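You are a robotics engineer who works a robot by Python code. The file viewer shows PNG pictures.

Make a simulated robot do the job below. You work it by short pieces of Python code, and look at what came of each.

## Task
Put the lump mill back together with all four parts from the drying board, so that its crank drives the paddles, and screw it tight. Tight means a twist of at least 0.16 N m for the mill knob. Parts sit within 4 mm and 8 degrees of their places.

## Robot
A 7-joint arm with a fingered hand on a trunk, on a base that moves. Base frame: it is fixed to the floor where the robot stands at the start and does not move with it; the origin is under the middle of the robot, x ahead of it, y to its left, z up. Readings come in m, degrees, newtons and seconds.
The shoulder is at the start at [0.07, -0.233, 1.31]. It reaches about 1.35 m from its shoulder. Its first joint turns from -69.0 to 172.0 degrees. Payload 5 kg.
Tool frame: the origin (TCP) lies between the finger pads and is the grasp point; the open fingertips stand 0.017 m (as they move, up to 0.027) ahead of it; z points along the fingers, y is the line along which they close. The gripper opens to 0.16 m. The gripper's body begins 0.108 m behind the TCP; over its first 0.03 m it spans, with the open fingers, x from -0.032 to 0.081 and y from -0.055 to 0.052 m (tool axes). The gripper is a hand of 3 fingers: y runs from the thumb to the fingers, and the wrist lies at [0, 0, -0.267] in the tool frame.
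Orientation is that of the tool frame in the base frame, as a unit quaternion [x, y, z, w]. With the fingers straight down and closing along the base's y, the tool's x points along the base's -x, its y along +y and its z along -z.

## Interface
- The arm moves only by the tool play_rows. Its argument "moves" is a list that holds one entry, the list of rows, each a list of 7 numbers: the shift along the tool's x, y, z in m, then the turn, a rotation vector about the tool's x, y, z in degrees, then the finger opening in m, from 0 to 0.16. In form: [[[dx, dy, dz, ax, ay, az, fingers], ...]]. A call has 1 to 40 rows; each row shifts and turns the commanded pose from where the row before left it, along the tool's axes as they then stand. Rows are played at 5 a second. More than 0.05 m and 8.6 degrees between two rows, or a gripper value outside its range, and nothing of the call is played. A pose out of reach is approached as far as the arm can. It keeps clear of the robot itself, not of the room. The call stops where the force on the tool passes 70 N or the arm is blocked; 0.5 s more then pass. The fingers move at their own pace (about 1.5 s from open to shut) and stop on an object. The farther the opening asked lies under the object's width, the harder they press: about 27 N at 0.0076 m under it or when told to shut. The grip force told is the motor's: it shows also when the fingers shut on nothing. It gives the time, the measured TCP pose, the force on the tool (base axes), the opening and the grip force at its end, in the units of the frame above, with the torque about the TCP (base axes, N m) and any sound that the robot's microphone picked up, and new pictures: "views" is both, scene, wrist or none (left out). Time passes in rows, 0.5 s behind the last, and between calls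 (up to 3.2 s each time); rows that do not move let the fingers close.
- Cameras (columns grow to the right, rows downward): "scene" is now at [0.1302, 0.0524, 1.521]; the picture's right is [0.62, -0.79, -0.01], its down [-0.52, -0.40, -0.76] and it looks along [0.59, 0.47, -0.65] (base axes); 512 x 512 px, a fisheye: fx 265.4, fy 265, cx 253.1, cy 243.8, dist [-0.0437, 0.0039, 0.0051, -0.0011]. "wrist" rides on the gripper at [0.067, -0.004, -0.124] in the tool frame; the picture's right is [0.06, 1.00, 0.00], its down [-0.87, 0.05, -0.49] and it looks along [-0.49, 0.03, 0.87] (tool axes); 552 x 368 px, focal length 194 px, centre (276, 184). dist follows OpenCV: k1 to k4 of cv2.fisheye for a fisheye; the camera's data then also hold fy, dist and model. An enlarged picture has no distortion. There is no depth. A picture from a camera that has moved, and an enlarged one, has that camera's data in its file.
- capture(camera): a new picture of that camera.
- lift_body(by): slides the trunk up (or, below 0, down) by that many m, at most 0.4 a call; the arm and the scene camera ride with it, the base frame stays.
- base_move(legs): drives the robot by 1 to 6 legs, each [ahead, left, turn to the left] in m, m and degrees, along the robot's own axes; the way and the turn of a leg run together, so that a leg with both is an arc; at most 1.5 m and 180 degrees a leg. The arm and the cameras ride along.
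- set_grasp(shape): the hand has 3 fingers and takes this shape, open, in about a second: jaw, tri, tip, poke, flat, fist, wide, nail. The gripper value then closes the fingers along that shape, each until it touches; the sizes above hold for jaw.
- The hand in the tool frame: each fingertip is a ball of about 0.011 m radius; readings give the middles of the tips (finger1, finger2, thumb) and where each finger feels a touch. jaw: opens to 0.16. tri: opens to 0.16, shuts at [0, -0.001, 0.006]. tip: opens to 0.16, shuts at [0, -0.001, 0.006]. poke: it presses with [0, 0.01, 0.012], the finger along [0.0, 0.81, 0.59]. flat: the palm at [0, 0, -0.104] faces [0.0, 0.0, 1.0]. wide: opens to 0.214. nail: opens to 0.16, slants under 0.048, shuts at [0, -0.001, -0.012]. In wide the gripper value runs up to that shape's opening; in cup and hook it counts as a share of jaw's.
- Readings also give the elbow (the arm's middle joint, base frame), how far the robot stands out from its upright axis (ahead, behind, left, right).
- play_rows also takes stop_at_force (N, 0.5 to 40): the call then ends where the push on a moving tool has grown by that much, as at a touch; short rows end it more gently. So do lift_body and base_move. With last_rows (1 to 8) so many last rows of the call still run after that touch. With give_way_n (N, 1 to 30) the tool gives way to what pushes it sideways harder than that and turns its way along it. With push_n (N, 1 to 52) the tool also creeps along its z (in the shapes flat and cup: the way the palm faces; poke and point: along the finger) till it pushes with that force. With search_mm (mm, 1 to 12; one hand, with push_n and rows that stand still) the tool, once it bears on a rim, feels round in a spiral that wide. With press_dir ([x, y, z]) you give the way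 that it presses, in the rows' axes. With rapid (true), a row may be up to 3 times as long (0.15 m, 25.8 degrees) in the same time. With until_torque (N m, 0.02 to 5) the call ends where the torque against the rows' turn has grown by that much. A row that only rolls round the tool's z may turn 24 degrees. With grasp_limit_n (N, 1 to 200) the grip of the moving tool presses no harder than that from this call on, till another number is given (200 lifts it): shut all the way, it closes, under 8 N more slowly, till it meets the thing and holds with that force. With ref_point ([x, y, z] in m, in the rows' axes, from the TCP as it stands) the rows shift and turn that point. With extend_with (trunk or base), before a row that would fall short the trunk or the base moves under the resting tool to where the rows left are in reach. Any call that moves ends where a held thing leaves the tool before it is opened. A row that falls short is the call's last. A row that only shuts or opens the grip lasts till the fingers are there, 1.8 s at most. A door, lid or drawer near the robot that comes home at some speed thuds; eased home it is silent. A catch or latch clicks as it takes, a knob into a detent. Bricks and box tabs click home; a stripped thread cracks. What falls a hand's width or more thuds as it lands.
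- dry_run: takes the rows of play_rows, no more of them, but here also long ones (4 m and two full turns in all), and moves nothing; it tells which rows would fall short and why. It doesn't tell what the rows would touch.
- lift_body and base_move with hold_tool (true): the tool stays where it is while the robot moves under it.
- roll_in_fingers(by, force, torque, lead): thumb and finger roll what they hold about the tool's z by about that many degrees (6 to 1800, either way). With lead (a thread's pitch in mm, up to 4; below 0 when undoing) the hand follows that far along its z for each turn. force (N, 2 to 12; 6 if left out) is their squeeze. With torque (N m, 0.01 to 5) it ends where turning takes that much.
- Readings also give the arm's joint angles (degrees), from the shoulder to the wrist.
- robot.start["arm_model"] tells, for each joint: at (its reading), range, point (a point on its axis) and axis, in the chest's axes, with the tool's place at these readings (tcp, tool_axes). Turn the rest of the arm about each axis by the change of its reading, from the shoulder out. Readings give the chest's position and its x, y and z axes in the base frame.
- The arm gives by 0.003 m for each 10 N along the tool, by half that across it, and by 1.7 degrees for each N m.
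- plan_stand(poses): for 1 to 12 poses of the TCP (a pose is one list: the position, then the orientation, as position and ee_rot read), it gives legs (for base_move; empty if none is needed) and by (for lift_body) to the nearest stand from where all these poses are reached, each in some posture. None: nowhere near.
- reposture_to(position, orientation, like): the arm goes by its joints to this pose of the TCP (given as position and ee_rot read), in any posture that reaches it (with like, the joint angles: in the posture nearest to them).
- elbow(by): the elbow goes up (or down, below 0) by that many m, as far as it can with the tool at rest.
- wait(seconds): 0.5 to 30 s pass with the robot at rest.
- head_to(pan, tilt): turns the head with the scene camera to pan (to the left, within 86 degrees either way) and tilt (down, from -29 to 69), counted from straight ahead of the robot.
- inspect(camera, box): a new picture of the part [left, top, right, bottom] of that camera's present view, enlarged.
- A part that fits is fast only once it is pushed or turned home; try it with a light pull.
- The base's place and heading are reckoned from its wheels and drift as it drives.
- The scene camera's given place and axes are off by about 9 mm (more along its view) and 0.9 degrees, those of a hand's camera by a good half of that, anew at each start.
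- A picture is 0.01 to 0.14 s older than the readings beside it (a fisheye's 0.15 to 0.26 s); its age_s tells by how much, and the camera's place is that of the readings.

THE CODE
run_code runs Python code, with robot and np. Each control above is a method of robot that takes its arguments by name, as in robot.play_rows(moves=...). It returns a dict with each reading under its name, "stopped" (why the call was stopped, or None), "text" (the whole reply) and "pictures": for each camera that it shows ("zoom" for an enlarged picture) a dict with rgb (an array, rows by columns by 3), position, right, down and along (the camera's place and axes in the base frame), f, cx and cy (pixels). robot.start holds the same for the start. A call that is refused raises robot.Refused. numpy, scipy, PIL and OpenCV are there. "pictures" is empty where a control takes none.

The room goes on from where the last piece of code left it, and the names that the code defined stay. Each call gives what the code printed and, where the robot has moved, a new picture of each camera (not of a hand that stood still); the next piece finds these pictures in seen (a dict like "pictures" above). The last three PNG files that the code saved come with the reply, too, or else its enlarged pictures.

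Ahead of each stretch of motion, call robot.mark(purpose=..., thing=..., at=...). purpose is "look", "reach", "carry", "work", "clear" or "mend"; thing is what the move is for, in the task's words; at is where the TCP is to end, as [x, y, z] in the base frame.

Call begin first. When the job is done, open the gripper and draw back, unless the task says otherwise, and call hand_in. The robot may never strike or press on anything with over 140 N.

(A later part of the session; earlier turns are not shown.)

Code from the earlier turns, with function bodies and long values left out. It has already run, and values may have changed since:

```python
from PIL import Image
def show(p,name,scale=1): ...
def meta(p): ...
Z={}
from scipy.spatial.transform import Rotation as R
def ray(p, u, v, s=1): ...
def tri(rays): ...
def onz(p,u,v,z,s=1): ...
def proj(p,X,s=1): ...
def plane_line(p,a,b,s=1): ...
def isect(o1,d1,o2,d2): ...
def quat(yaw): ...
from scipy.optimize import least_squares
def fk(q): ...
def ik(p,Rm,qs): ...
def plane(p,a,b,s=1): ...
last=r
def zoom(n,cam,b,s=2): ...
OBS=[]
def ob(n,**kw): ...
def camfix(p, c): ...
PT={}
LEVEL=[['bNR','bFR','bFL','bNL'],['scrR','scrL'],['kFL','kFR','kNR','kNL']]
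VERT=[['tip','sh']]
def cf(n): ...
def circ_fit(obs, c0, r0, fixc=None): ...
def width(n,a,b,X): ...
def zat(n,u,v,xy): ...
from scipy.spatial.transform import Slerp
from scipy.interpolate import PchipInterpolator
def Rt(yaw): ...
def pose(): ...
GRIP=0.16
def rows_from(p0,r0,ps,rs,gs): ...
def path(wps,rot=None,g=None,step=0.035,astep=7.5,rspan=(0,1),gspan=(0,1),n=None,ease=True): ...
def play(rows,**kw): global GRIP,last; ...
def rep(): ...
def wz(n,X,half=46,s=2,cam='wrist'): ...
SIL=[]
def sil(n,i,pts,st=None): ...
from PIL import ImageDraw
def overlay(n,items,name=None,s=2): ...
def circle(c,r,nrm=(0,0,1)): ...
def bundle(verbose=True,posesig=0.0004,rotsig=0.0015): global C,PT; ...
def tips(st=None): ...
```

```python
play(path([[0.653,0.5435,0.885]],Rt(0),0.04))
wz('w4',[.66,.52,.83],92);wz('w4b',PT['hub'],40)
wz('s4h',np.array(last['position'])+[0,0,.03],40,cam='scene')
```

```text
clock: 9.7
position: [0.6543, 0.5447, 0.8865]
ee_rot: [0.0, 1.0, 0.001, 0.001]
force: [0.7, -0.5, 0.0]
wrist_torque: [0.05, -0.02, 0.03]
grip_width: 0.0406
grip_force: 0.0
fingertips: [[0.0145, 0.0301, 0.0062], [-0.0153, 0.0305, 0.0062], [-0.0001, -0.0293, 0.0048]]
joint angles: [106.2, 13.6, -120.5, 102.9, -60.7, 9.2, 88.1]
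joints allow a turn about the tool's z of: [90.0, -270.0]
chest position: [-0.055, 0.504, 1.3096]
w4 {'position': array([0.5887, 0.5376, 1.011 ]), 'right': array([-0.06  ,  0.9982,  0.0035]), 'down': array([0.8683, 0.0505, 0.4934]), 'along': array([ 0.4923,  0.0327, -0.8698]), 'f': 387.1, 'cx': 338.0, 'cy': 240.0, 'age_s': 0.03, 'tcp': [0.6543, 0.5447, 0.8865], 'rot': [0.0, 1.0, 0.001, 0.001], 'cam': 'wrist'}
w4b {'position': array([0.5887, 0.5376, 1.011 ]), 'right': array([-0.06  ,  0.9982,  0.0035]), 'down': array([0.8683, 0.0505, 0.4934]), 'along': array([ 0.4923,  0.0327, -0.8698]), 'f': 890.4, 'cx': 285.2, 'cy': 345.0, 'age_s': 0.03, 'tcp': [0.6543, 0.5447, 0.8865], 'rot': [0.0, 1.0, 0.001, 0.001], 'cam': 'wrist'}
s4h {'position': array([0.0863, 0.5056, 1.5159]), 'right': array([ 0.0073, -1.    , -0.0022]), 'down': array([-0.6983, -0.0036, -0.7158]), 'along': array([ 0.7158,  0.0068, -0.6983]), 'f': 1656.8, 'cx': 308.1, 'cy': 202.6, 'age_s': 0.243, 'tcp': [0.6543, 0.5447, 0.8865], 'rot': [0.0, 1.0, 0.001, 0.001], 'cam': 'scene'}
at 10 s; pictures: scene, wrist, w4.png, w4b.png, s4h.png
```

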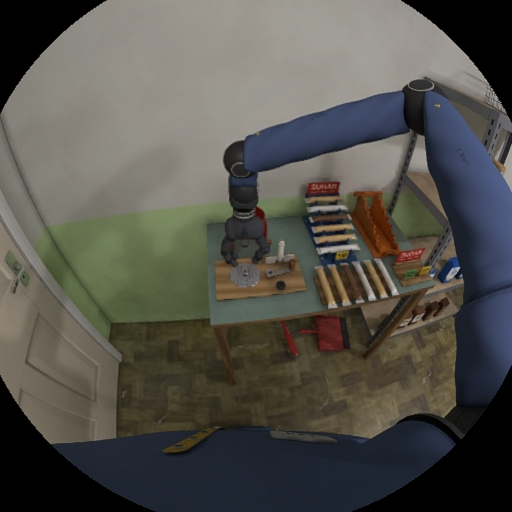

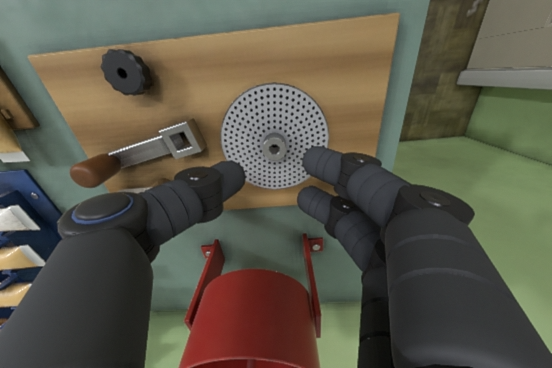

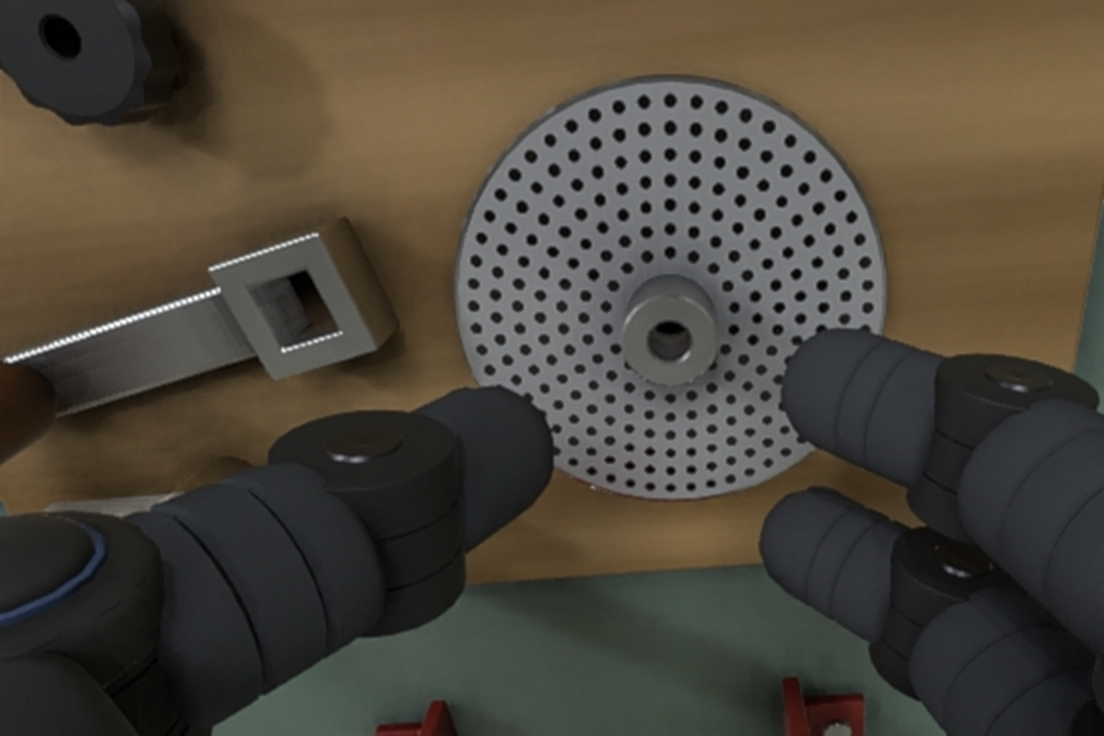

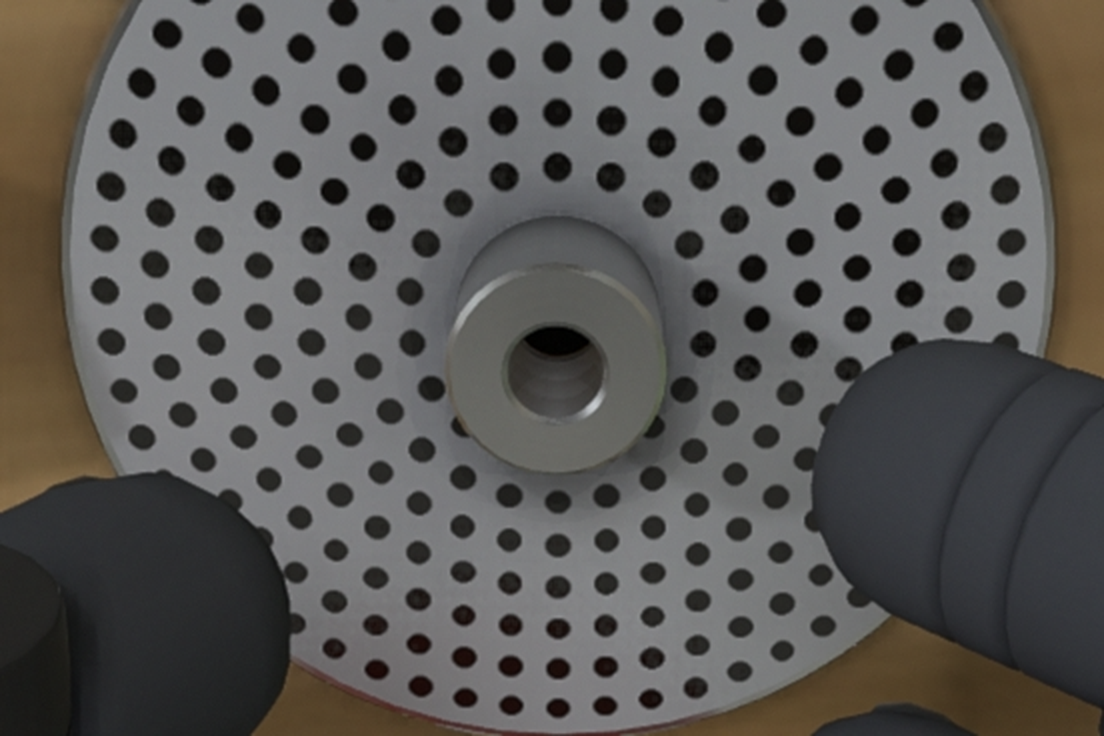

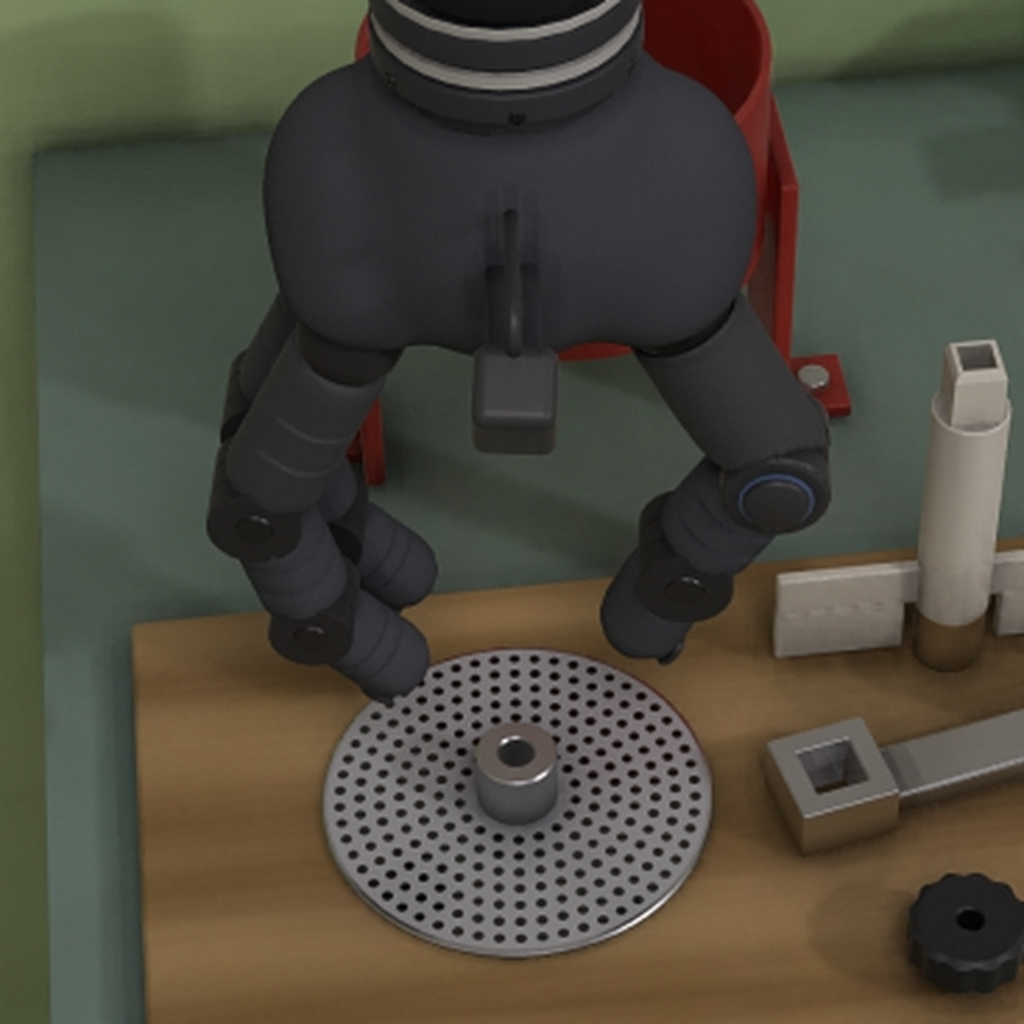

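```python
ob('w4',knob=(60,36,2),hub=(670,341),kNR=(208,270,2),kNL=(319,233,2),kFL=(378,349,2),kFR=(275,380,2))
ob('w4b',hub=(556,371,2))
ob('s4h',hub=(516,752),scrR=(814,376),rot=(976,356),knob=(970,918),bFL=(133,627,3),kFL=(766,743,2),kFR=(861,718,2),kNR=(898,791,2),kNL=(802,818,2))
ob('s3h',tip=(442,584),sh=(442,617,2))
SIL=[(n,c,u,v,2 if i in (8,9,10,11,15,16,17) else 0) for i,(n,c,u,v) in enumerate(SIL)]
def sil(n,i,pts,st=None):
    c=tips(st)[i]
    for u,v in pts: SIL.append((n,c,u,v,i))
sil('w4',0,[(781,388),(795,350),(840,329),(795,428)])
sil('w4',1,[(760,542),(775,505),(812,488),(772,578)])
sil('w4',2,[(553,450),(540,410),(495,387),(535,497)])
sil('s4h',0,[(430,660),(418,688),(390,699)])
sil('s4h',1,[(437,572),(428,596),(405,608)])
sil('s4h',2,[(600,615),(612,645),(640,659)])
def stopkey(p): return (p['cam'],tuple(np.round(p['position'],4)))
DP={}
def camfix(p,c,dp=None):
    dp=DP if dp is None else dp
    M=np.array([p['right'],p['down'],p['along']]).T
    U,_,Vt=np.linalg.svd(M);M=U@Vt
    k=c['w'] if p['cam']=='wrist' else c['s']
    pos=p['position']+M@k[:3];M=M@R.from_rotvec(k[3:]).as_matrix()
    if p.get('stand')==1:
        Rz=R.from_euler('z',c['b'][2]).as_matrix();pos=Rz@pos+np.r_[c['b'][:2],0];M=Rz@M
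    e=dp.get(stopkey(p))
    if e is not None:
        pos=pos+e[:3];M=R.from_rotvec(e[3:]).as_matrix()@M
    q=dict(p);q['position']=pos;q['right'],q['down'],q['along']=M.T
    return q
def pj(p,X):
    d=X-p['position'];z=d@p['along']
    return np.array([(d@p['right']/z*p['f']+p['cx'])*2+.5,(d@p['down']/z*p['f']+p['cy'])*2+.5])
def bundle(verbose=True,ps=0.0008,rs=0.0015,only=None):
    global C,PT,DP
    names=sorted({o[1] for o in OBS});views=sorted({o[0] for o in OBS}|{o[0] for o in SIL});stops=sorted({stopkey(Z[v]) for v in views})
    X0=[PT[k] if k in PT else tri([ray(cf(o[0]),o[2],o[3],2) for o in OBS if o[1]==k])[0] for k in names]
    nx=3*len(names)
    x0=np.r_[C['w'],C['s'],C['b'],.0105,.012,np.ravel(X0),np.zeros(6*len(stops))]
    def un(x): return {'w':x[:6],'s':x[6:12],'b':x[12:15],'r':x[15],'rt':x[16]},dict(zip(names,x[17:17+nx].reshape(-1,3))),dict(zip(stops,x[17+nx:].reshape(-1,6)))
    def f(x):
        c,X,dp=un(x);cams={v:camfix(Z[v],c,dp) for v in views};res=[]
        for v,k,u,w,s in OBS: res+=list((pj(cams[v],X[k])-[u,w])/s)
        for v,cc,u,w,i in SIL:
            o,d=ray(cams[v],u,w,2);e=cc-o;res.append((np.sqrt(e@e-(e@d)**2)-(c['rt'] if i==2 else c['r']))/.001)
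        res+=list(c['w'][:3]/[.004,.004,.007])+list(c['w'][3:]/np.radians(.45))+list(c['s'][:3]/[.007,.007,.012])+list(c['s'][3:]/np.radians(.7))+list(c['b']/[.015,.015,.02])+[(c['r']-.011)/.001,(c['rt']-.011)/.001]
        for k in stops: res+=list(dp[k][:3]/ps)+list(dp[k][3:]/rs)
        for g in LEVEL: res+=[(X[k][2]-X[g[0]][2])/.0004 for k in g[1:]]
        for g in VERT:
            for k in g[1:]: res+=list((X[k]-X[g[0]])[:2]/.0002)
        res+=list(((X['scrR']+X['scrL'])/2-X['tip'])[:2]/.0004)
        return np.array(res)
    s=least_squares(f,x0,x_scale=0.001,loss='soft_l1',f_scale=2,max_nfev=12)
    C,PT,DP=un(s.x);cov=np.linalg.inv(s.jac.T@s.jac);sd=np.sqrt(np.diag(cov))
    if verbose:
        print('rms',np.sqrt(np.mean(s.fun**2)),C)
        for i,k in enumerate(names):
            if only is None or k in only: print(k,PT[k],np.round(sd[17+3*i:20+3*i]*1000,1))
        rr=s.fun[:2*len(OBS)].reshape(-1,2)
        for o,e in zip(OBS,rr):
            if np.abs(e).max()>2: print('  res',o,e)
        print('sil',np.round(s.fun[2*len(OBS):2*len(OBS)+len(SIL)],1))
        for k in stops: print(k[0],np.array(k[1]),np.round(DP[k]*1000,1))
bundle()
```

```text
rms 0.5461249201735412 {'w': array([ 0.0073, -0.0033,  0.0122, -0.0011, -0.0065, -0.0062]), 's': array([-0.0027,  0.0002, -0.007 , -0.0033, -0.0082, -0.0125]), 'b': array([0.0017, 0.0008, 0.0025]), 'r': np.float64(0.01012320625540187), 'rt': np.float64(0.011223193677699144)}
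bFL [0.7124 0.6597 0.8086] [1.3 0.9 1.7]
bFR [0.7587 0.3641 0.8087] [1.4 0.9 1.7]
bNL [0.5462 0.6339 0.8086] [1.  0.9 1.7]
bNR [0.5915 0.3385 0.8086] [1.1 0.9 1.6]
hub [0.6507 0.5465 0.8302] [0.8 0.5 1.6]
kFL [0.6577 0.4788 0.8272] [0.9 0.6 1.5]
kFR [0.6674 0.4531 0.8271] [1.  0.6 1.5]
kNL [0.6322 0.4695 0.8273] [0.9 0.6 1.5]
kNR [0.6419 0.4437 0.8274] [0.9 0.6 1.5]
knob [0.5979 0.4273 0.8298] [0.9 0.7 1.5]
rot [0.7086 0.4268 0.9242] [1.  0.6 1.4]
scrL [0.7962 0.6132 0.8085] [1.3 0.8 1.8]
scrR [0.8209 0.4618 0.8084] [1.3 0.8 1.8]
sh [0.8086 0.5376 0.9999] [1.2 0.7 1.4]
tip [0.8086 0.5376 1.0135] [1.2 0.7 1.4]
  res ('parts', 'kNR', 362, 602, 2) [-0.8524  2.2622]
sil [-0.  -0.  -0.   0.1  0.5  0.  -0.5  1.1 -0.3  0.4  1.  -0.5  1.5  0.7
  0.2  0.3  0.3  0.1 -0.2  0.2  0.  -0.5  0.3  0.  -0.2  0.5  0.5  0.8
  0.2  0.3 -2.1 -0.8  0.8 -1.7 -1.2 -0.4 -3.  -1.9  0.3]
scene [0.0848 0.5031 1.5154] [ 0.1  0.2  0.  -0.5 -0.1  0.9]
scene [0.0858 0.5053 1.5151] [ 0.1 -0.   0.1 -0.2  0.  -0.7]
scene [0.0863 0.5056 1.5159] [-0.1 -0.3 -0.1 -0.4 -0.1 -0.5]
scene [0.1302 0.0524 1.521 ] [-0.2  0.1  0.   0.6  0.7  0.6]
wrist [0.5013 0.3243 1.2991] [-0.3  0.4  0.3  0.1  0.1  0.6]
wrist [ 0.5608 -0.1871  1.2993] [ 0.2 -0.1 -0.1 -0.4 -0.1 -0.6]
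wrist [0.5714 0.5099 1.1758] [ 0.2 -0.  -0.2 -0.  -0.2 -0. ]
wrist [0.5887 0.5376 1.011 ] [-0.2 -0.1 -0.1  0.   0.3  0.2]
at 10 s; pictures: none, as the robot has not moved
```

```python
p0,r0=pose()
play(path([[0.6510,0.5437,0.843]],Rt(0),0.036,step=0.02))
rows=[[0,0,0.003,0,0,0,0.036]]*7
play(rows,stop_at_force=2.0)
```

```text
clock: 11.0
position: [0.6485, 0.5412, 0.8421]
ee_rot: [0.001, 1.0, 0.002, -0.001]
force: [-0.3, -1.1, 1.2]
wrist_torque: [0.02, -0.01, 0.04]
grip_width: 0.0363
grip_force: 0.1
fingertips: [[0.014, 0.0294, 0.0076], [-0.0152, 0.0297, 0.0072], [-0.0007, -0.0308, 0.0044]]
joint angles: [103.3, 13.1, -122.2, 102.3, -59.0, 6.5, 87.8]
joints allow a turn about the tool's z of: [90.0, -270.0]
chest position: [-0.055, 0.5041, 1.31]
clock: 12.7
position: [0.6501, 0.5434, 0.8306]
ee_rot: [0.001, 1.0, 0.002, -0.001]
force: [-1.2, -0.8, 2.0]
wrist_torque: [-0.02, -0.01, -0.03]
grip_width: 0.0357
grip_force: 0.1
fingertips: [[0.0148, 0.0279, 0.0061], [-0.0147, 0.0285, 0.0062], [0.0002, -0.0297, 0.0053]]
touch: [-, -, [-0.0009, -0.0339, 0.0189]]
joint angles: [102.3, 12.9, -122.4, 101.4, -58.7, 5.9, 87.4]
joints allow a turn about the tool's z of: [90.0, -270.0]
chest position: [-0.0551, 0.5041, 1.3099]
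stopped in row 6: the force on the tool changed by as much as was asked; the commanded pose now lies on the row's line, as far along as the tool got
at 13 s; pictures: scene, wrist
```

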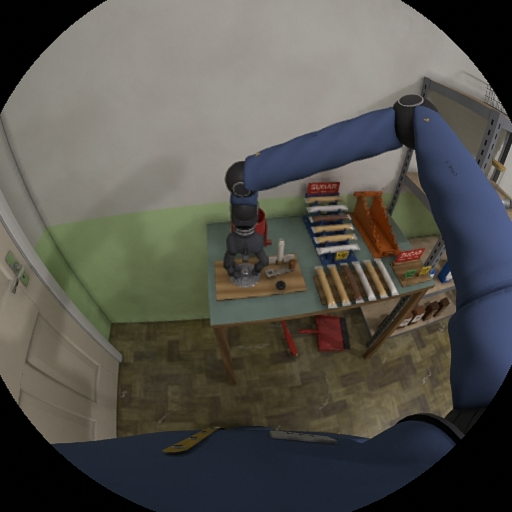

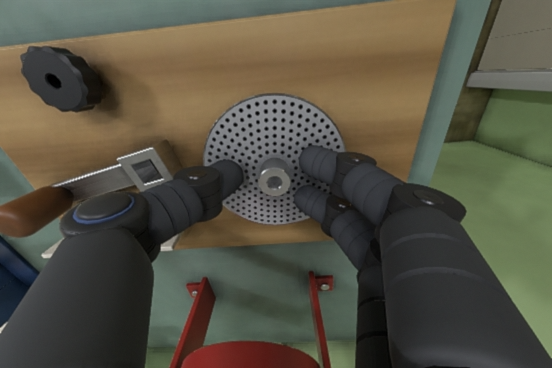

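```python
wz('w5',PT['hub'],50)
overlay('w5',[circle(t,.0108,t-cf('w5')['position']) for t in tips()]+[PT['hub'],circle(PT['hub'],.011),circle(np.r_[last['position'][0],last['position'][1]+.003,PT['hub'][2]],.002)])
zoom('w5a','wrist',[120,130,420,330])
```

```text
w5 {'position': array([0.5849, 0.5361, 0.9559]), 'right': array([-0.0589,  0.9983,  0.0039]), 'down': array([0.8693, 0.0494, 0.4919]), 'along': array([ 0.4909,  0.0324, -0.8707]), 'f': 712.3, 'cx': 279.7, 'cy': 191.4, 'age_s': 0.033, 'tcp': [0.6501, 0.5434, 0.8306], 'rot': [0.001, 1.0, 0.002, -0.001], 'cam': 'wrist'}
w5a {'position': array([0.5849, 0.5361, 0.9559]), 'right': array([-0.0589,  0.9983,  0.0039]), 'down': array([0.8693, 0.0494, 0.4919]), 'along': array([ 0.4909,  0.0324, -0.8707]), 'f': 356.1, 'cx': 287.0, 'cy': 99.4, 'age_s': 0.033, 'tcp': [0.6501, 0.5434, 0.8306], 'rot': [0.001, 1.0, 0.002, -0.001], 'cam': 'wrist'}
at 13 s; pictures: w5.png, w5_o.png, w5a.png
```

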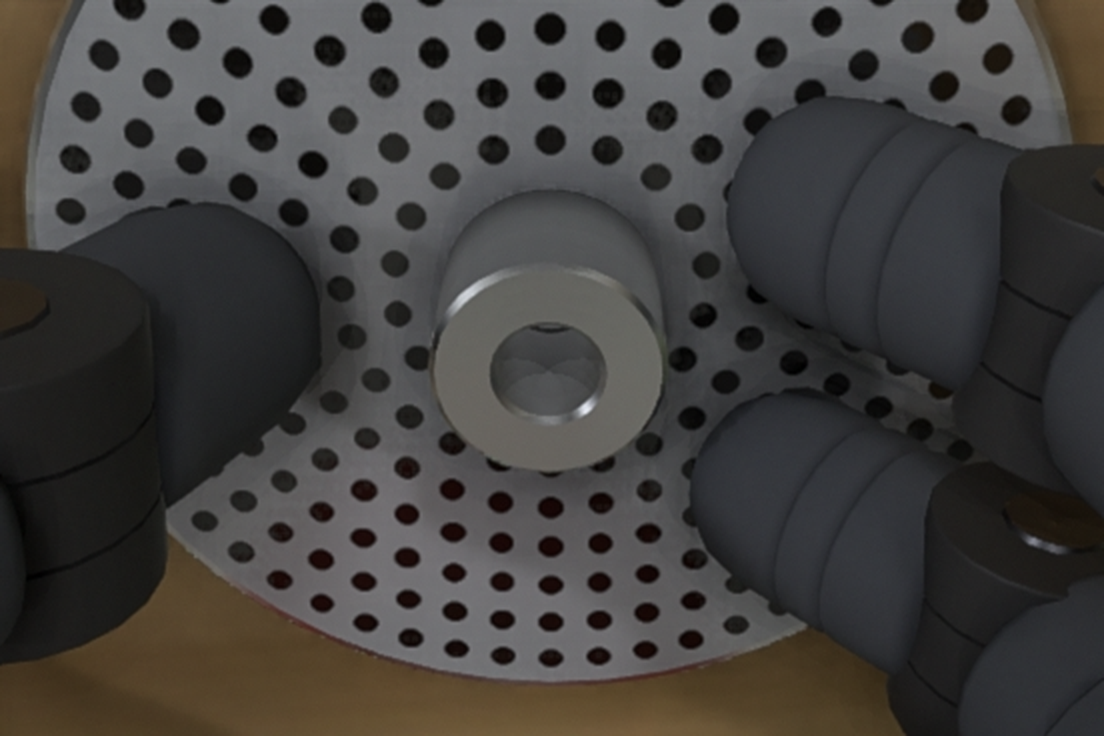

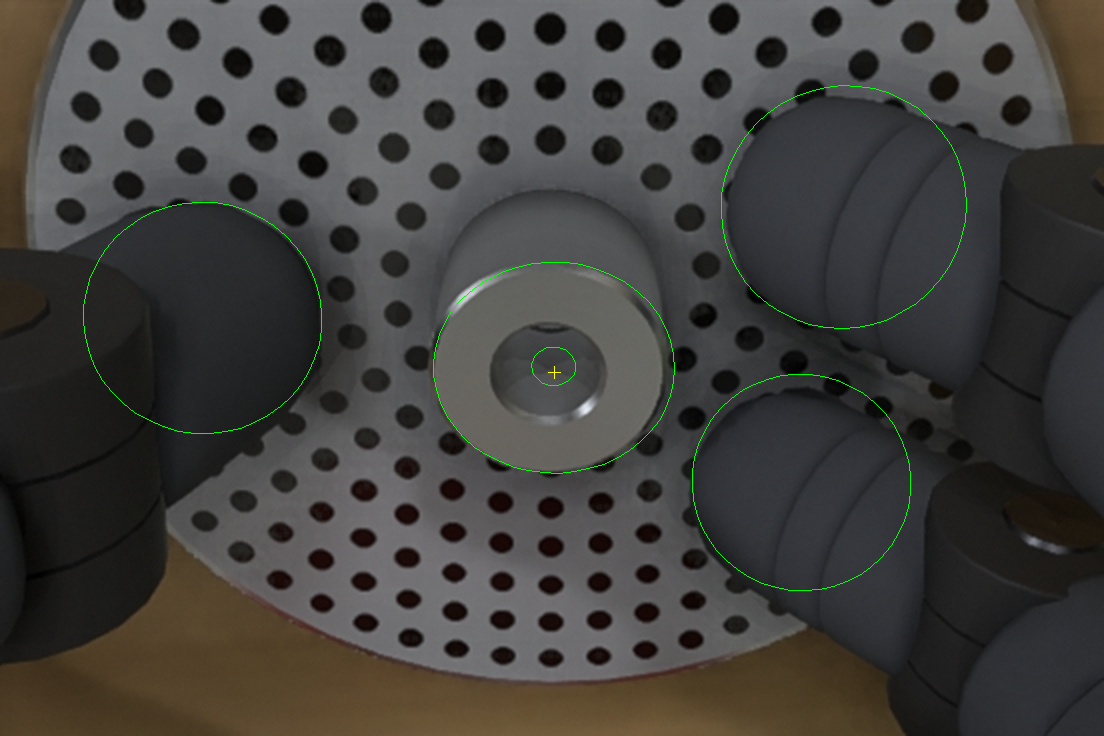

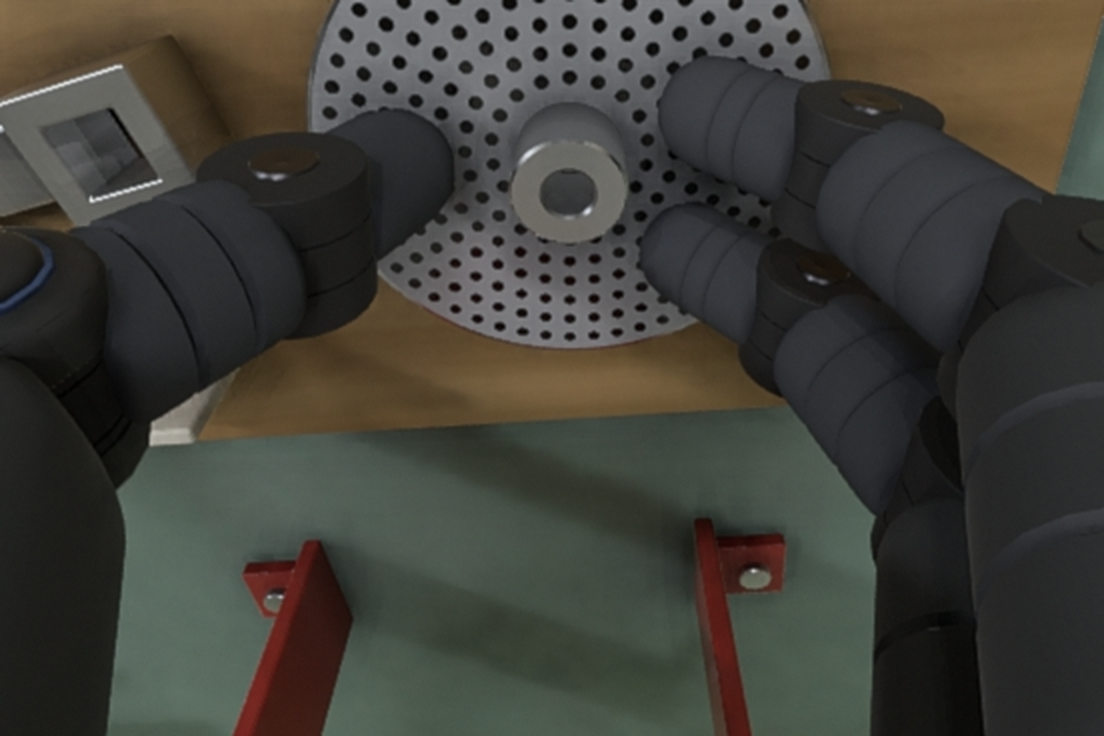

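```python
ob('w5',hub=(548,372,3));ob('w5a',scrL=(756,577),scrR=(276,601,2))
play([[0,0,-0.001,0,0,0,0.028],[0,0,0,0,0,0,0.0],[0,0,0,0,0,0,0.0]],grasp_limit_n=14)
wz('w6',PT['hub'],50)
```

```text
clock: 15.5
position: [0.65, 0.5437, 0.8308]
ee_rot: [0.001, 1.0, 0.002, -0.001]
force: [0.4, 0.2, 0.4]
mean force: [-0.01, -0.08, 0.06]
wrist_torque: [0.02, -0.01, -0.02]
grip_width: 0.0121
grip_force: 9.3
fingertips: [[0.0147, 0.0154, 0.0063], [-0.014, 0.0147, 0.0059], [0.0001, -0.0164, 0.0036]]
touch: [[0.009, 0.0117, 0.0066], [-0.0084, 0.0108, 0.0066], [-0.002, -0.0064, 0.0044]]
joint angles: [102.3, 12.9, -122.3, 101.4, -58.7, 5.9, 87.4]
joints allow a turn about the tool's z of: [90.0, -270.0]
chest position: [-0.055, 0.5041, 1.31]
w6 {'position': array([0.5848, 0.5364, 0.9561]), 'right': array([-0.059 ,  0.9983,  0.0039]), 'down': array([0.8691, 0.0495, 0.4922]), 'along': array([ 0.4912,  0.0325, -0.8705]), 'f': 712.3, 'cx': 283.4, 'cy': 191.4, 'age_s': 0.044, 'tcp': [0.65, 0.5437, 0.8308], 'rot': [0.001, 1.0, 0.002, -0.001], 'cam': 'wrist'}
at 16 s; pictures: scene, wrist, w6.png
```

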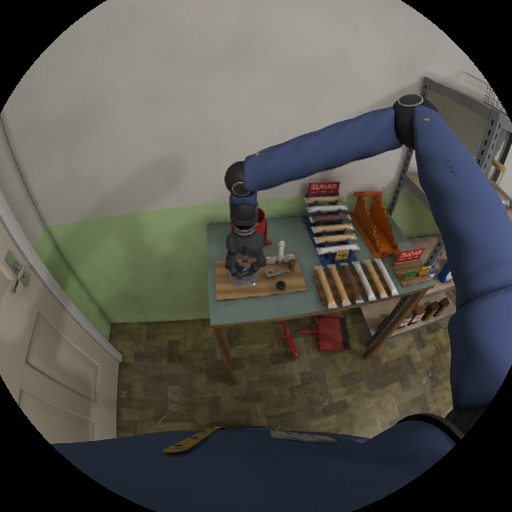

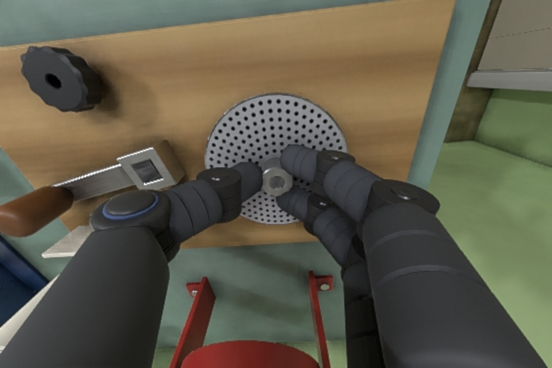

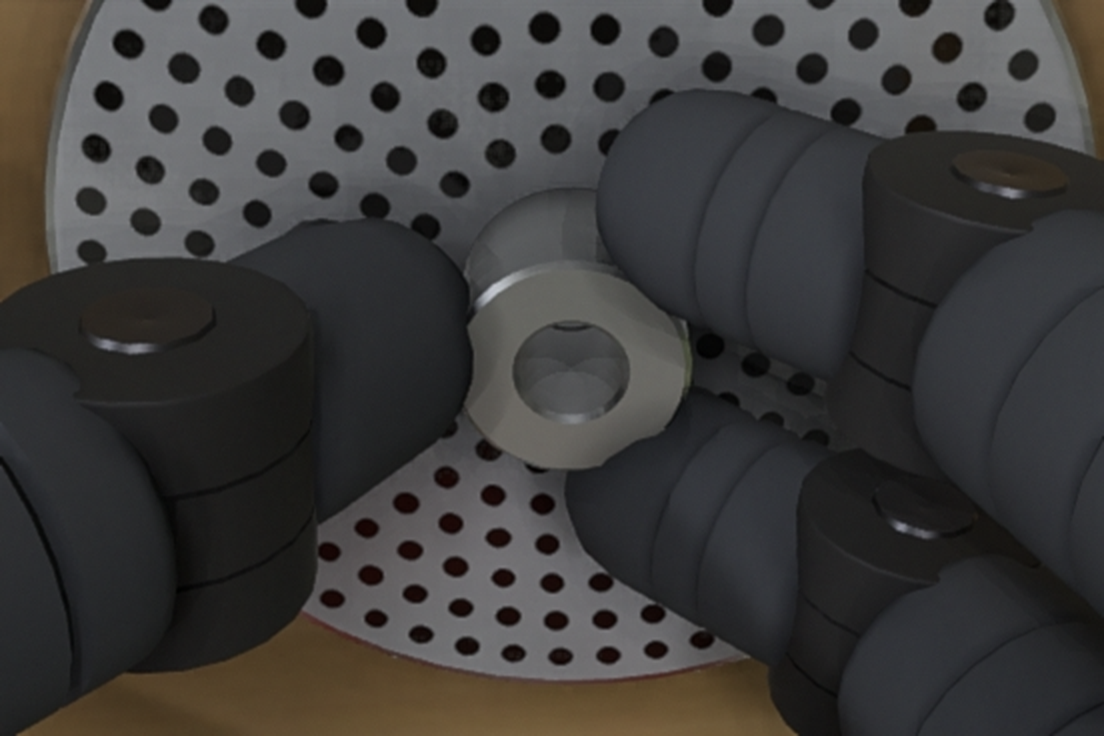

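```python
bundle(only=['tip','hub'])
hub_w=onz(cf('w6'),571,371,PT['hub'][2],2)
p0,r0=pose();HUB_T=r0.inv().apply(hub_w-p0);print('hub in tool',HUB_T)
tgt=PT['tip'].copy();tgt[2]=1.06;tgt[:2]-=Rt(0).apply(HUB_T)[:2];print(tgt)
robot.mark(purpose='carry',thing='sieve disc',at=[float(tgt[0]),float(tgt[1]),0.93])
play(path([p0+[0,0,.05],[0.675,0.541,0.99],[0.735,0.537,1.058],tgt],Rt(0),0.0,step=0.035))
wz('w7',np.array(last['position'])+[0,0,-.01],60)
zoom('w7b','wrist',[60,0,360,200])
wz('s7',np.array(last['position'])+[0,0,-.03],35,cam='scene')
```

```text
rms 0.5463758608258303 {'w': array([ 0.0075, -0.0033,  0.0122, -0.0015, -0.0068, -0.0064]), 's': array([-0.0029, -0.0002, -0.0072, -0.0039, -0.0079, -0.0125]), 'b': array([0.0017, 0.0007, 0.0025]), 'r': np.float64(0.01013617146580214), 'rt': np.float64(0.011230503131383884)}
hub [0.6508 0.5464 0.83  ] [0.8 0.5 1.5]
tip [0.8087 0.5376 1.0134] [1.1 0.7 1.4]
  res ('parts', 'kNR', 362, 602, 2) [-0.8222  2.2713]
sil [ 0.   0.  -0.   0.1  0.6  0.1 -0.5  1.  -0.2  0.4  1.1 -0.5  1.5  0.7
  0.2  0.3  0.3  0.1 -0.2  0.2  0.  -0.5  0.3  0.  -0.2  0.5  0.5  0.8
  0.1  0.3 -2.1 -0.8  0.8 -1.7 -1.2 -0.4 -3.  -1.9  0.4]
scene [0.0848 0.5031 1.5154] [ 0.1  0.2  0.  -0.5 -0.1  0.9]
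scene [0.0858 0.5053 1.5151] [ 0.1 -0.1  0.1 -0.2  0.  -0.7]
scene [0.0863 0.5056 1.5159] [-0.1 -0.3 -0.1 -0.4 -0.1 -0.6]
scene [0.1302 0.0524 1.521 ] [-0.2  0.1  0.   0.6  0.7  0.7]
wrist [0.5013 0.3243 1.2991] [-0.3  0.3  0.3  0.1  0.3  0.3]
wrist [ 0.5608 -0.1871  1.2993] [ 0.2 -0.1 -0.1 -0.4 -0.1 -0.7]
wrist [0.5714 0.5099 1.1758] [ 0.2 -0.2 -0.3  0.  -0.1 -0.3]
wrist [0.5849 0.5361 0.9559] [-0.1  0.4  0.2  0.  -0.5  0.6]
wrist [0.5887 0.5376 1.011 ] [-0.2 -0.2 -0.2  0.   0.2  0. ]
hub in tool [-0.0007  0.0041  0.0008]
[0.808  0.5335 1.06  ]
clock: 18.8
position: [0.8092, 0.5327, 1.0608]
ee_rot: [-0.003, 1.0, -0.001, 0.0]
force: [0.5, -1.0, -0.7]
wrist_torque: [0.01, 0.02, -0.01]
grip_width: 0.0109
grip_force: 14.0
fingertips: [[0.0149, 0.015, 0.0065], [-0.014, 0.0147, 0.0059], [0.0001, -0.0146, 0.0041]]
touch: [[0.0094, 0.0114, 0.006], [-0.0081, 0.0111, 0.0065], [-0.0021, -0.0064, 0.0042]]
joint angles: [115.7, 9.4, -120.9, 80.6, -68.2, 28.8, 69.9]
joints allow a turn about the tool's z of: [110.0, -260.0]
chest position: [-0.0545, 0.5043, 1.3101]
w7 {'position': array([0.7413, 0.5275, 1.1857]), 'right': array([-0.0686,  0.9976, -0.0011]), 'down': array([0.8686, 0.0602, 0.4918]), 'along': array([ 0.4907,  0.0328, -0.8707]), 'f': 593.6, 'cx': 303.6, 'cy': 202.4, 'age_s': 0.043, 'tcp': [0.8092, 0.5327, 1.0608], 'rot': [-0.003, 1.0, -0.001, 0.0], 'cam': 'wrist'}
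w7b {'position': array([0.7413, 0.5275, 1.1857]), 'right': array([-0.0686,  0.9976, -0.0011]), 'down': array([0.8686, 0.0602, 0.4918]), 'along': array([ 0.4907,  0.0328, -0.8707]), 'f': 356.1, 'cx': 397.4, 'cy': 338.6, 'age_s': 0.043, 'tcp': [0.8092, 0.5327, 1.0608], 'rot': [-0.003, 1.0, -0.001, 0.0], 'cam': 'wrist'}
s7 {'position': array([0.087 , 0.5059, 1.5163]), 'right': array([ 0.0073, -1.    , -0.002 ]), 'down': array([-0.6986, -0.0037, -0.7155]), 'along': array([ 0.7155,  0.0067, -0.6986]), 'f': 1833.9, 'cx': 278.5, 'cy': 607.3, 'age_s': 0.222, 'tcp': [0.8092, 0.5327, 1.0608], 'rot': [-0.003, 1.0, -0.001, 0.0], 'cam': 'scene'}
at 19 s; pictures: scene, wrist, w7.png, w7b.png, s7.png
```

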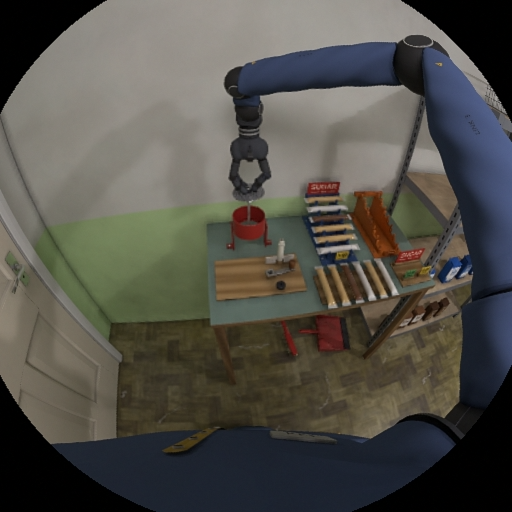

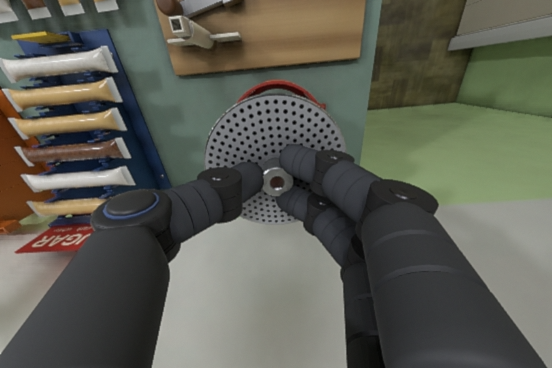

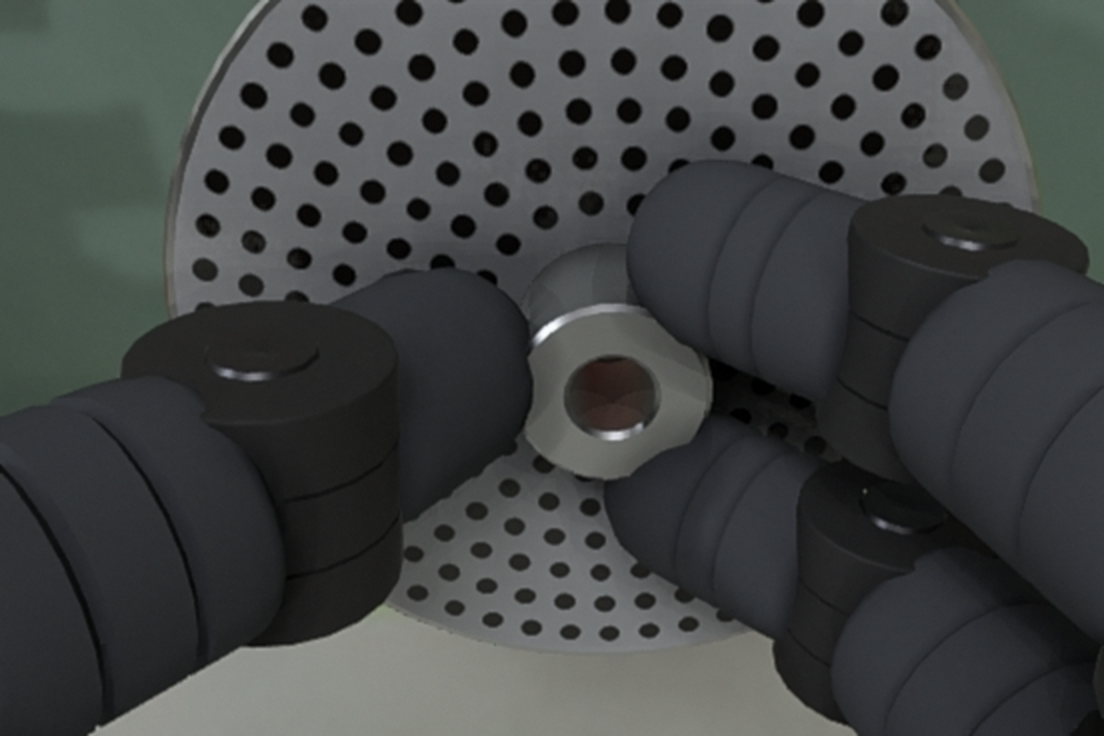

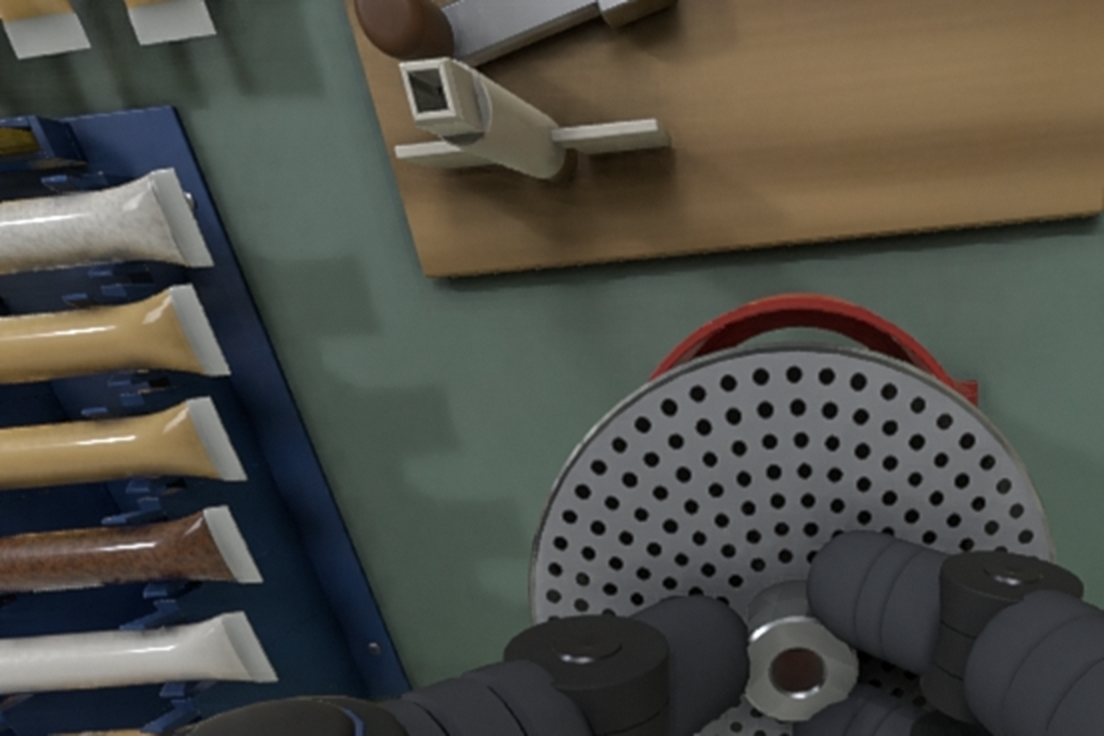

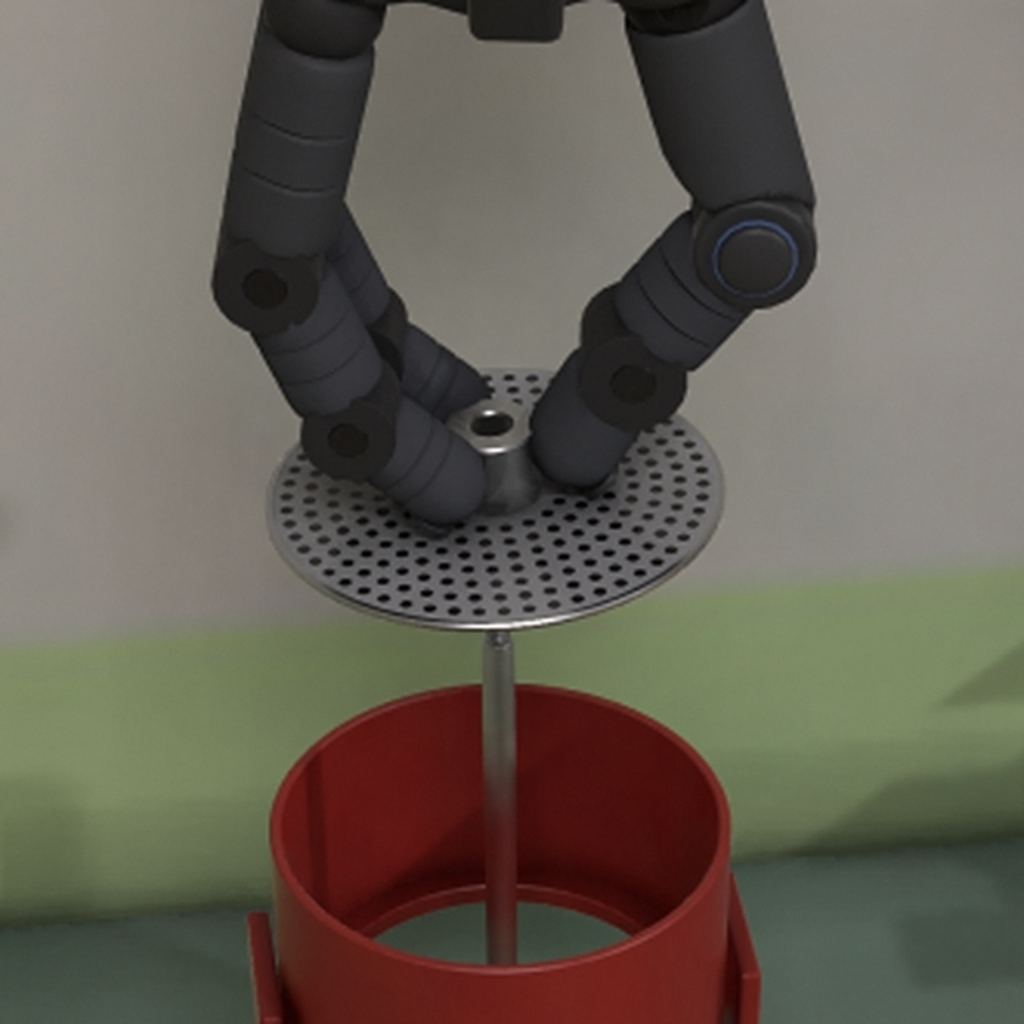

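```python
ob('w7b',rot=(428,91,2),bFR=(425,274,3),bFL=(1101,210,4))
ob('w7b',hub7=(796,671));ob('w7',hub7=(611,398,2));ob('s7',hub7=(492,424),sh=(499,642,2))
bundle(only=['tip','hub7','rot'])
p0,r0=pose()
print('hub7 in tool',r0.inv().apply(PT['hub7']-p0))
# disc pose from its outline
def disc_fit(obs,c0,rad):
    def f(x):
        n=np.array([x[3],x[4],1.]);n/=np.linalg.norm(n);out=[]
        for v,u,w in obs:
            o,d=ray(cf(v),u,w,2);X=o+d*((x[:3]-o)@n)/(d@n);out.append(np.linalg.norm(X-x[:3])-x[5])
        return np.r_[np.array(out)*1000,(x[5]-rad)*3000]
    s=least_squares(f,np.r_[c0,0,0,rad],x_scale=.001);return s.x,np.round(s.fun,1)
print(disc_fit([('w7',164,265),('w7',190,125),('w7',260,5),('w7',1035,190),('w7',950,5),('w7',600,654),('w7',450,634),('w7',730,638),('w7b',800,344),('w7b',529,580),('w7b',600,425),('w7b',1000,435),('s7',266,500),('s7',725,490),('s7',500,628),('s7',510,368),('s7',340,597),('s7',650,596)],PT['hub7']-[0,0,.019],.053))
c=PT['tip']
print('rim outer',circ_fit([('s2m',260,385),('s2m',737,385),('s2m',498,538),('s2m',470,238),('w2m',340,497),('w2m',831,430),('w2m',620,288),('w2m',550,651),('w3m',327,425),('w3m',811,420),('w3m',570,253),('w3m',530,601),('w7b',800,293)],np.r_[c[:2],.95],.055))
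print('ledge inner top',circ_fit([('s2m',460,449),('s2m',560,450),('s2m',380,477),('s2m',630,475),('w2m',490,458),('w2m',400,444),('w2m',620,412),('w2m',660,373),('w3m',540,403),('w3m',450,372),('w3m',680,372)],np.r_[c[:2],.89],.048,c))
p=cf('s7')
def onx(p,u,v,x):
    o,d=ray(p,u,v,2);return o+d*(x-o[0])/d[0]
for nm,uv,dx in [('f DIP',(346,439),-.027),('f DIP edge',(300,439),-.027),('f PIP',(264,286),-.027),('f PIP edge',(212,286),-.027),('t DIP',(633,384),-.013),('t DIP edge',(687,384),-.013),('t PIP',(755,256),-.014),('t PIP edge',(817,256),-.014)]:
    print(nm,onx(p,*uv,p0[0]+dx)-p0)
```

```text
rms 0.5450449412653561 {'w': array([ 0.0074, -0.003 ,  0.0121, -0.0014, -0.0066, -0.0077]), 's': array([-0.0023, -0.0003, -0.0064, -0.004 , -0.0085, -0.013 ]), 'b': array([0.002 , 0.001 , 0.0027]), 'r': np.float64(0.010143379739618437), 'rt': np.float64(0.011208281863840033)}
hub7 [0.8076 0.5383 1.0612] [1.5 0.7 1.9]
rot [0.7086 0.4269 0.9242] [0.9 0.6 1.4]
tip [0.8083 0.5377 1.0135] [1.1 0.6 1.4]
  res ('parts', 'kNR', 362, 602, 2) [-0.803   2.2919]
sil [ 0.   0.   0.   0.   0.5  0.1 -0.5  1.  -0.2  0.4  1.  -0.5  1.6  0.8
  0.2  0.3  0.3  0.1 -0.2  0.2  0.1 -0.5  0.2  0.  -0.2  0.4  0.5  0.8
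  0.1  0.3 -2.  -0.8  0.8 -1.7 -1.2 -0.5 -3.  -2.   0.3]
scene [0.0848 0.5031 1.5154] [ 0.2  0.3  0.  -0.5 -0.1  1. ]
scene [0.0858 0.5053 1.5151] [ 0.1 -0.   0.1 -0.1  0.  -0.6]
scene [0.0863 0.5056 1.5159] [-0.1 -0.2 -0.2 -0.4 -0.1 -0.4]
scene [0.087  0.5059 1.5163] [ 0.  -0.1  0.  -0.1 -0.  -0.3]
scene [0.1302 0.0524 1.521 ] [-0.2  0.   0.   0.6  0.9  0.6]
wrist [0.5013 0.3243 1.2991] [-0.2  0.5  0.   0.3  0.5  0.2]
wrist [ 0.5608 -0.1871  1.2993] [ 0.2 -0.  -0.  -0.2 -0.2 -0.8]
wrist [0.5714 0.5099 1.1758] [ 0.1 -0.1 -0.5  0.3  0.2 -0.4]
wrist [0.5849 0.5361 0.9559] [-0.3  0.4  0.1  0.  -0.4  0.6]
wrist [0.5887 0.5376 1.011 ] [-0.4 -0.2 -0.3  0.1  0.4 -0.1]
wrist [0.7413 0.5275 1.1857] [ 0.6 -0.4  0.5 -0.9 -0.6  0.5]
hub7 in tool [ 0.0015  0.0056 -0.0004]
(array([ 0.808 ,  0.5374,  1.0422, -0.0119,  0.0139,  0.0531]), array([ 0.3, -0.2, -0.2, -0.2, -0. , -0.6,  0.5, -0.4, -0. ,  0.3, -0.4,
        0.2,  0.7, -0.1, -0.6,  0.3,  0.2,  0.7,  0.2]))
rim outer (array([0.8083, 0.5375, 0.9455, 0.0582]), np.float64(0.9835826662254397))
ledge inner top (array([0.8083, 0.5377, 0.8846, 0.0492]), np.float64(1.077648886242094))
f DIP [-0.027   0.0371  0.0121]
f DIP edge [-0.027   0.0473  0.012 ]
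f PIP [-0.027   0.0533  0.05  ]
f PIP edge [-0.027   0.0644  0.0499]
t DIP [-0.013  -0.0264  0.0184]
t DIP edge [-0.013  -0.0384  0.0186]
t PIP [-0.014  -0.0523  0.0512]
t PIP edge [-0.014  -0.0657  0.0514]
at 19 s; pictures: none, as the robot has not moved
```

```python
p0,r0=pose()
def down(dz,g=None,step=0.005,dxy=(0,0),nxy=3):
    p0,r0=pose();n=int(np.ceil(abs(dz)/step));g=GRIP if g is None else g
    ps=[p0+np.r_[np.array(dxy)*min(1,(i+1)/min(nxy,n)),-dz*(i+1)/n] for i in range(n)]
    return rows_from(p0,r0,ps,[r0]*n,[g]*n)
play(down(p0[2]-0.926,dxy=(0.0003,0.0)),stop_at_force=5)
wz('s8',np.array(last['position'])+[0,0,.03],35,cam='scene')
```

```text
clock: 24.7
position: [0.8076, 0.5336, 0.9256]
ee_rot: [-0.003, 1.0, -0.001, 0.0]
force: [0.1, 0.3, -0.6]
wrist_torque: [0.03, -0.01, -0.03]
grip_width: 0.0104
grip_force: 14.6
fingertips: [[0.0149, 0.015, 0.0065], [-0.014, 0.0147, 0.0059], [0.0001, -0.0146, 0.0041]]
touch: [[0.0089, 0.0108, 0.006], [-0.0093, 0.0108, 0.0062], [-0.0028, -0.0067, 0.0041]]
joint angles: [106.7, 9.1, -123.0, 80.2, -62.8, 20.8, 71.5]
joints allow a turn about the tool's z of: [110.0, -250.0]
chest position: [-0.0563, 0.5042, 1.3114]
s8 {'position': array([0.0872, 0.5059, 1.5177]), 'right': array([ 0.0074, -1.    , -0.002 ]), 'down': array([-0.6986, -0.0037, -0.7155]), 'along': array([ 0.7154,  0.0067, -0.6987]), 'f': 1878.1, 'cx': 278.6, 'cy': 481.4, 'age_s': 0.242, 'tcp': [0.8076, 0.5336, 0.9256], 'rot': [-0.003, 1.0, -0.001, 0.0], 'cam': 'scene'}
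at 25 s; pictures: scene, wrist, s8.png
```

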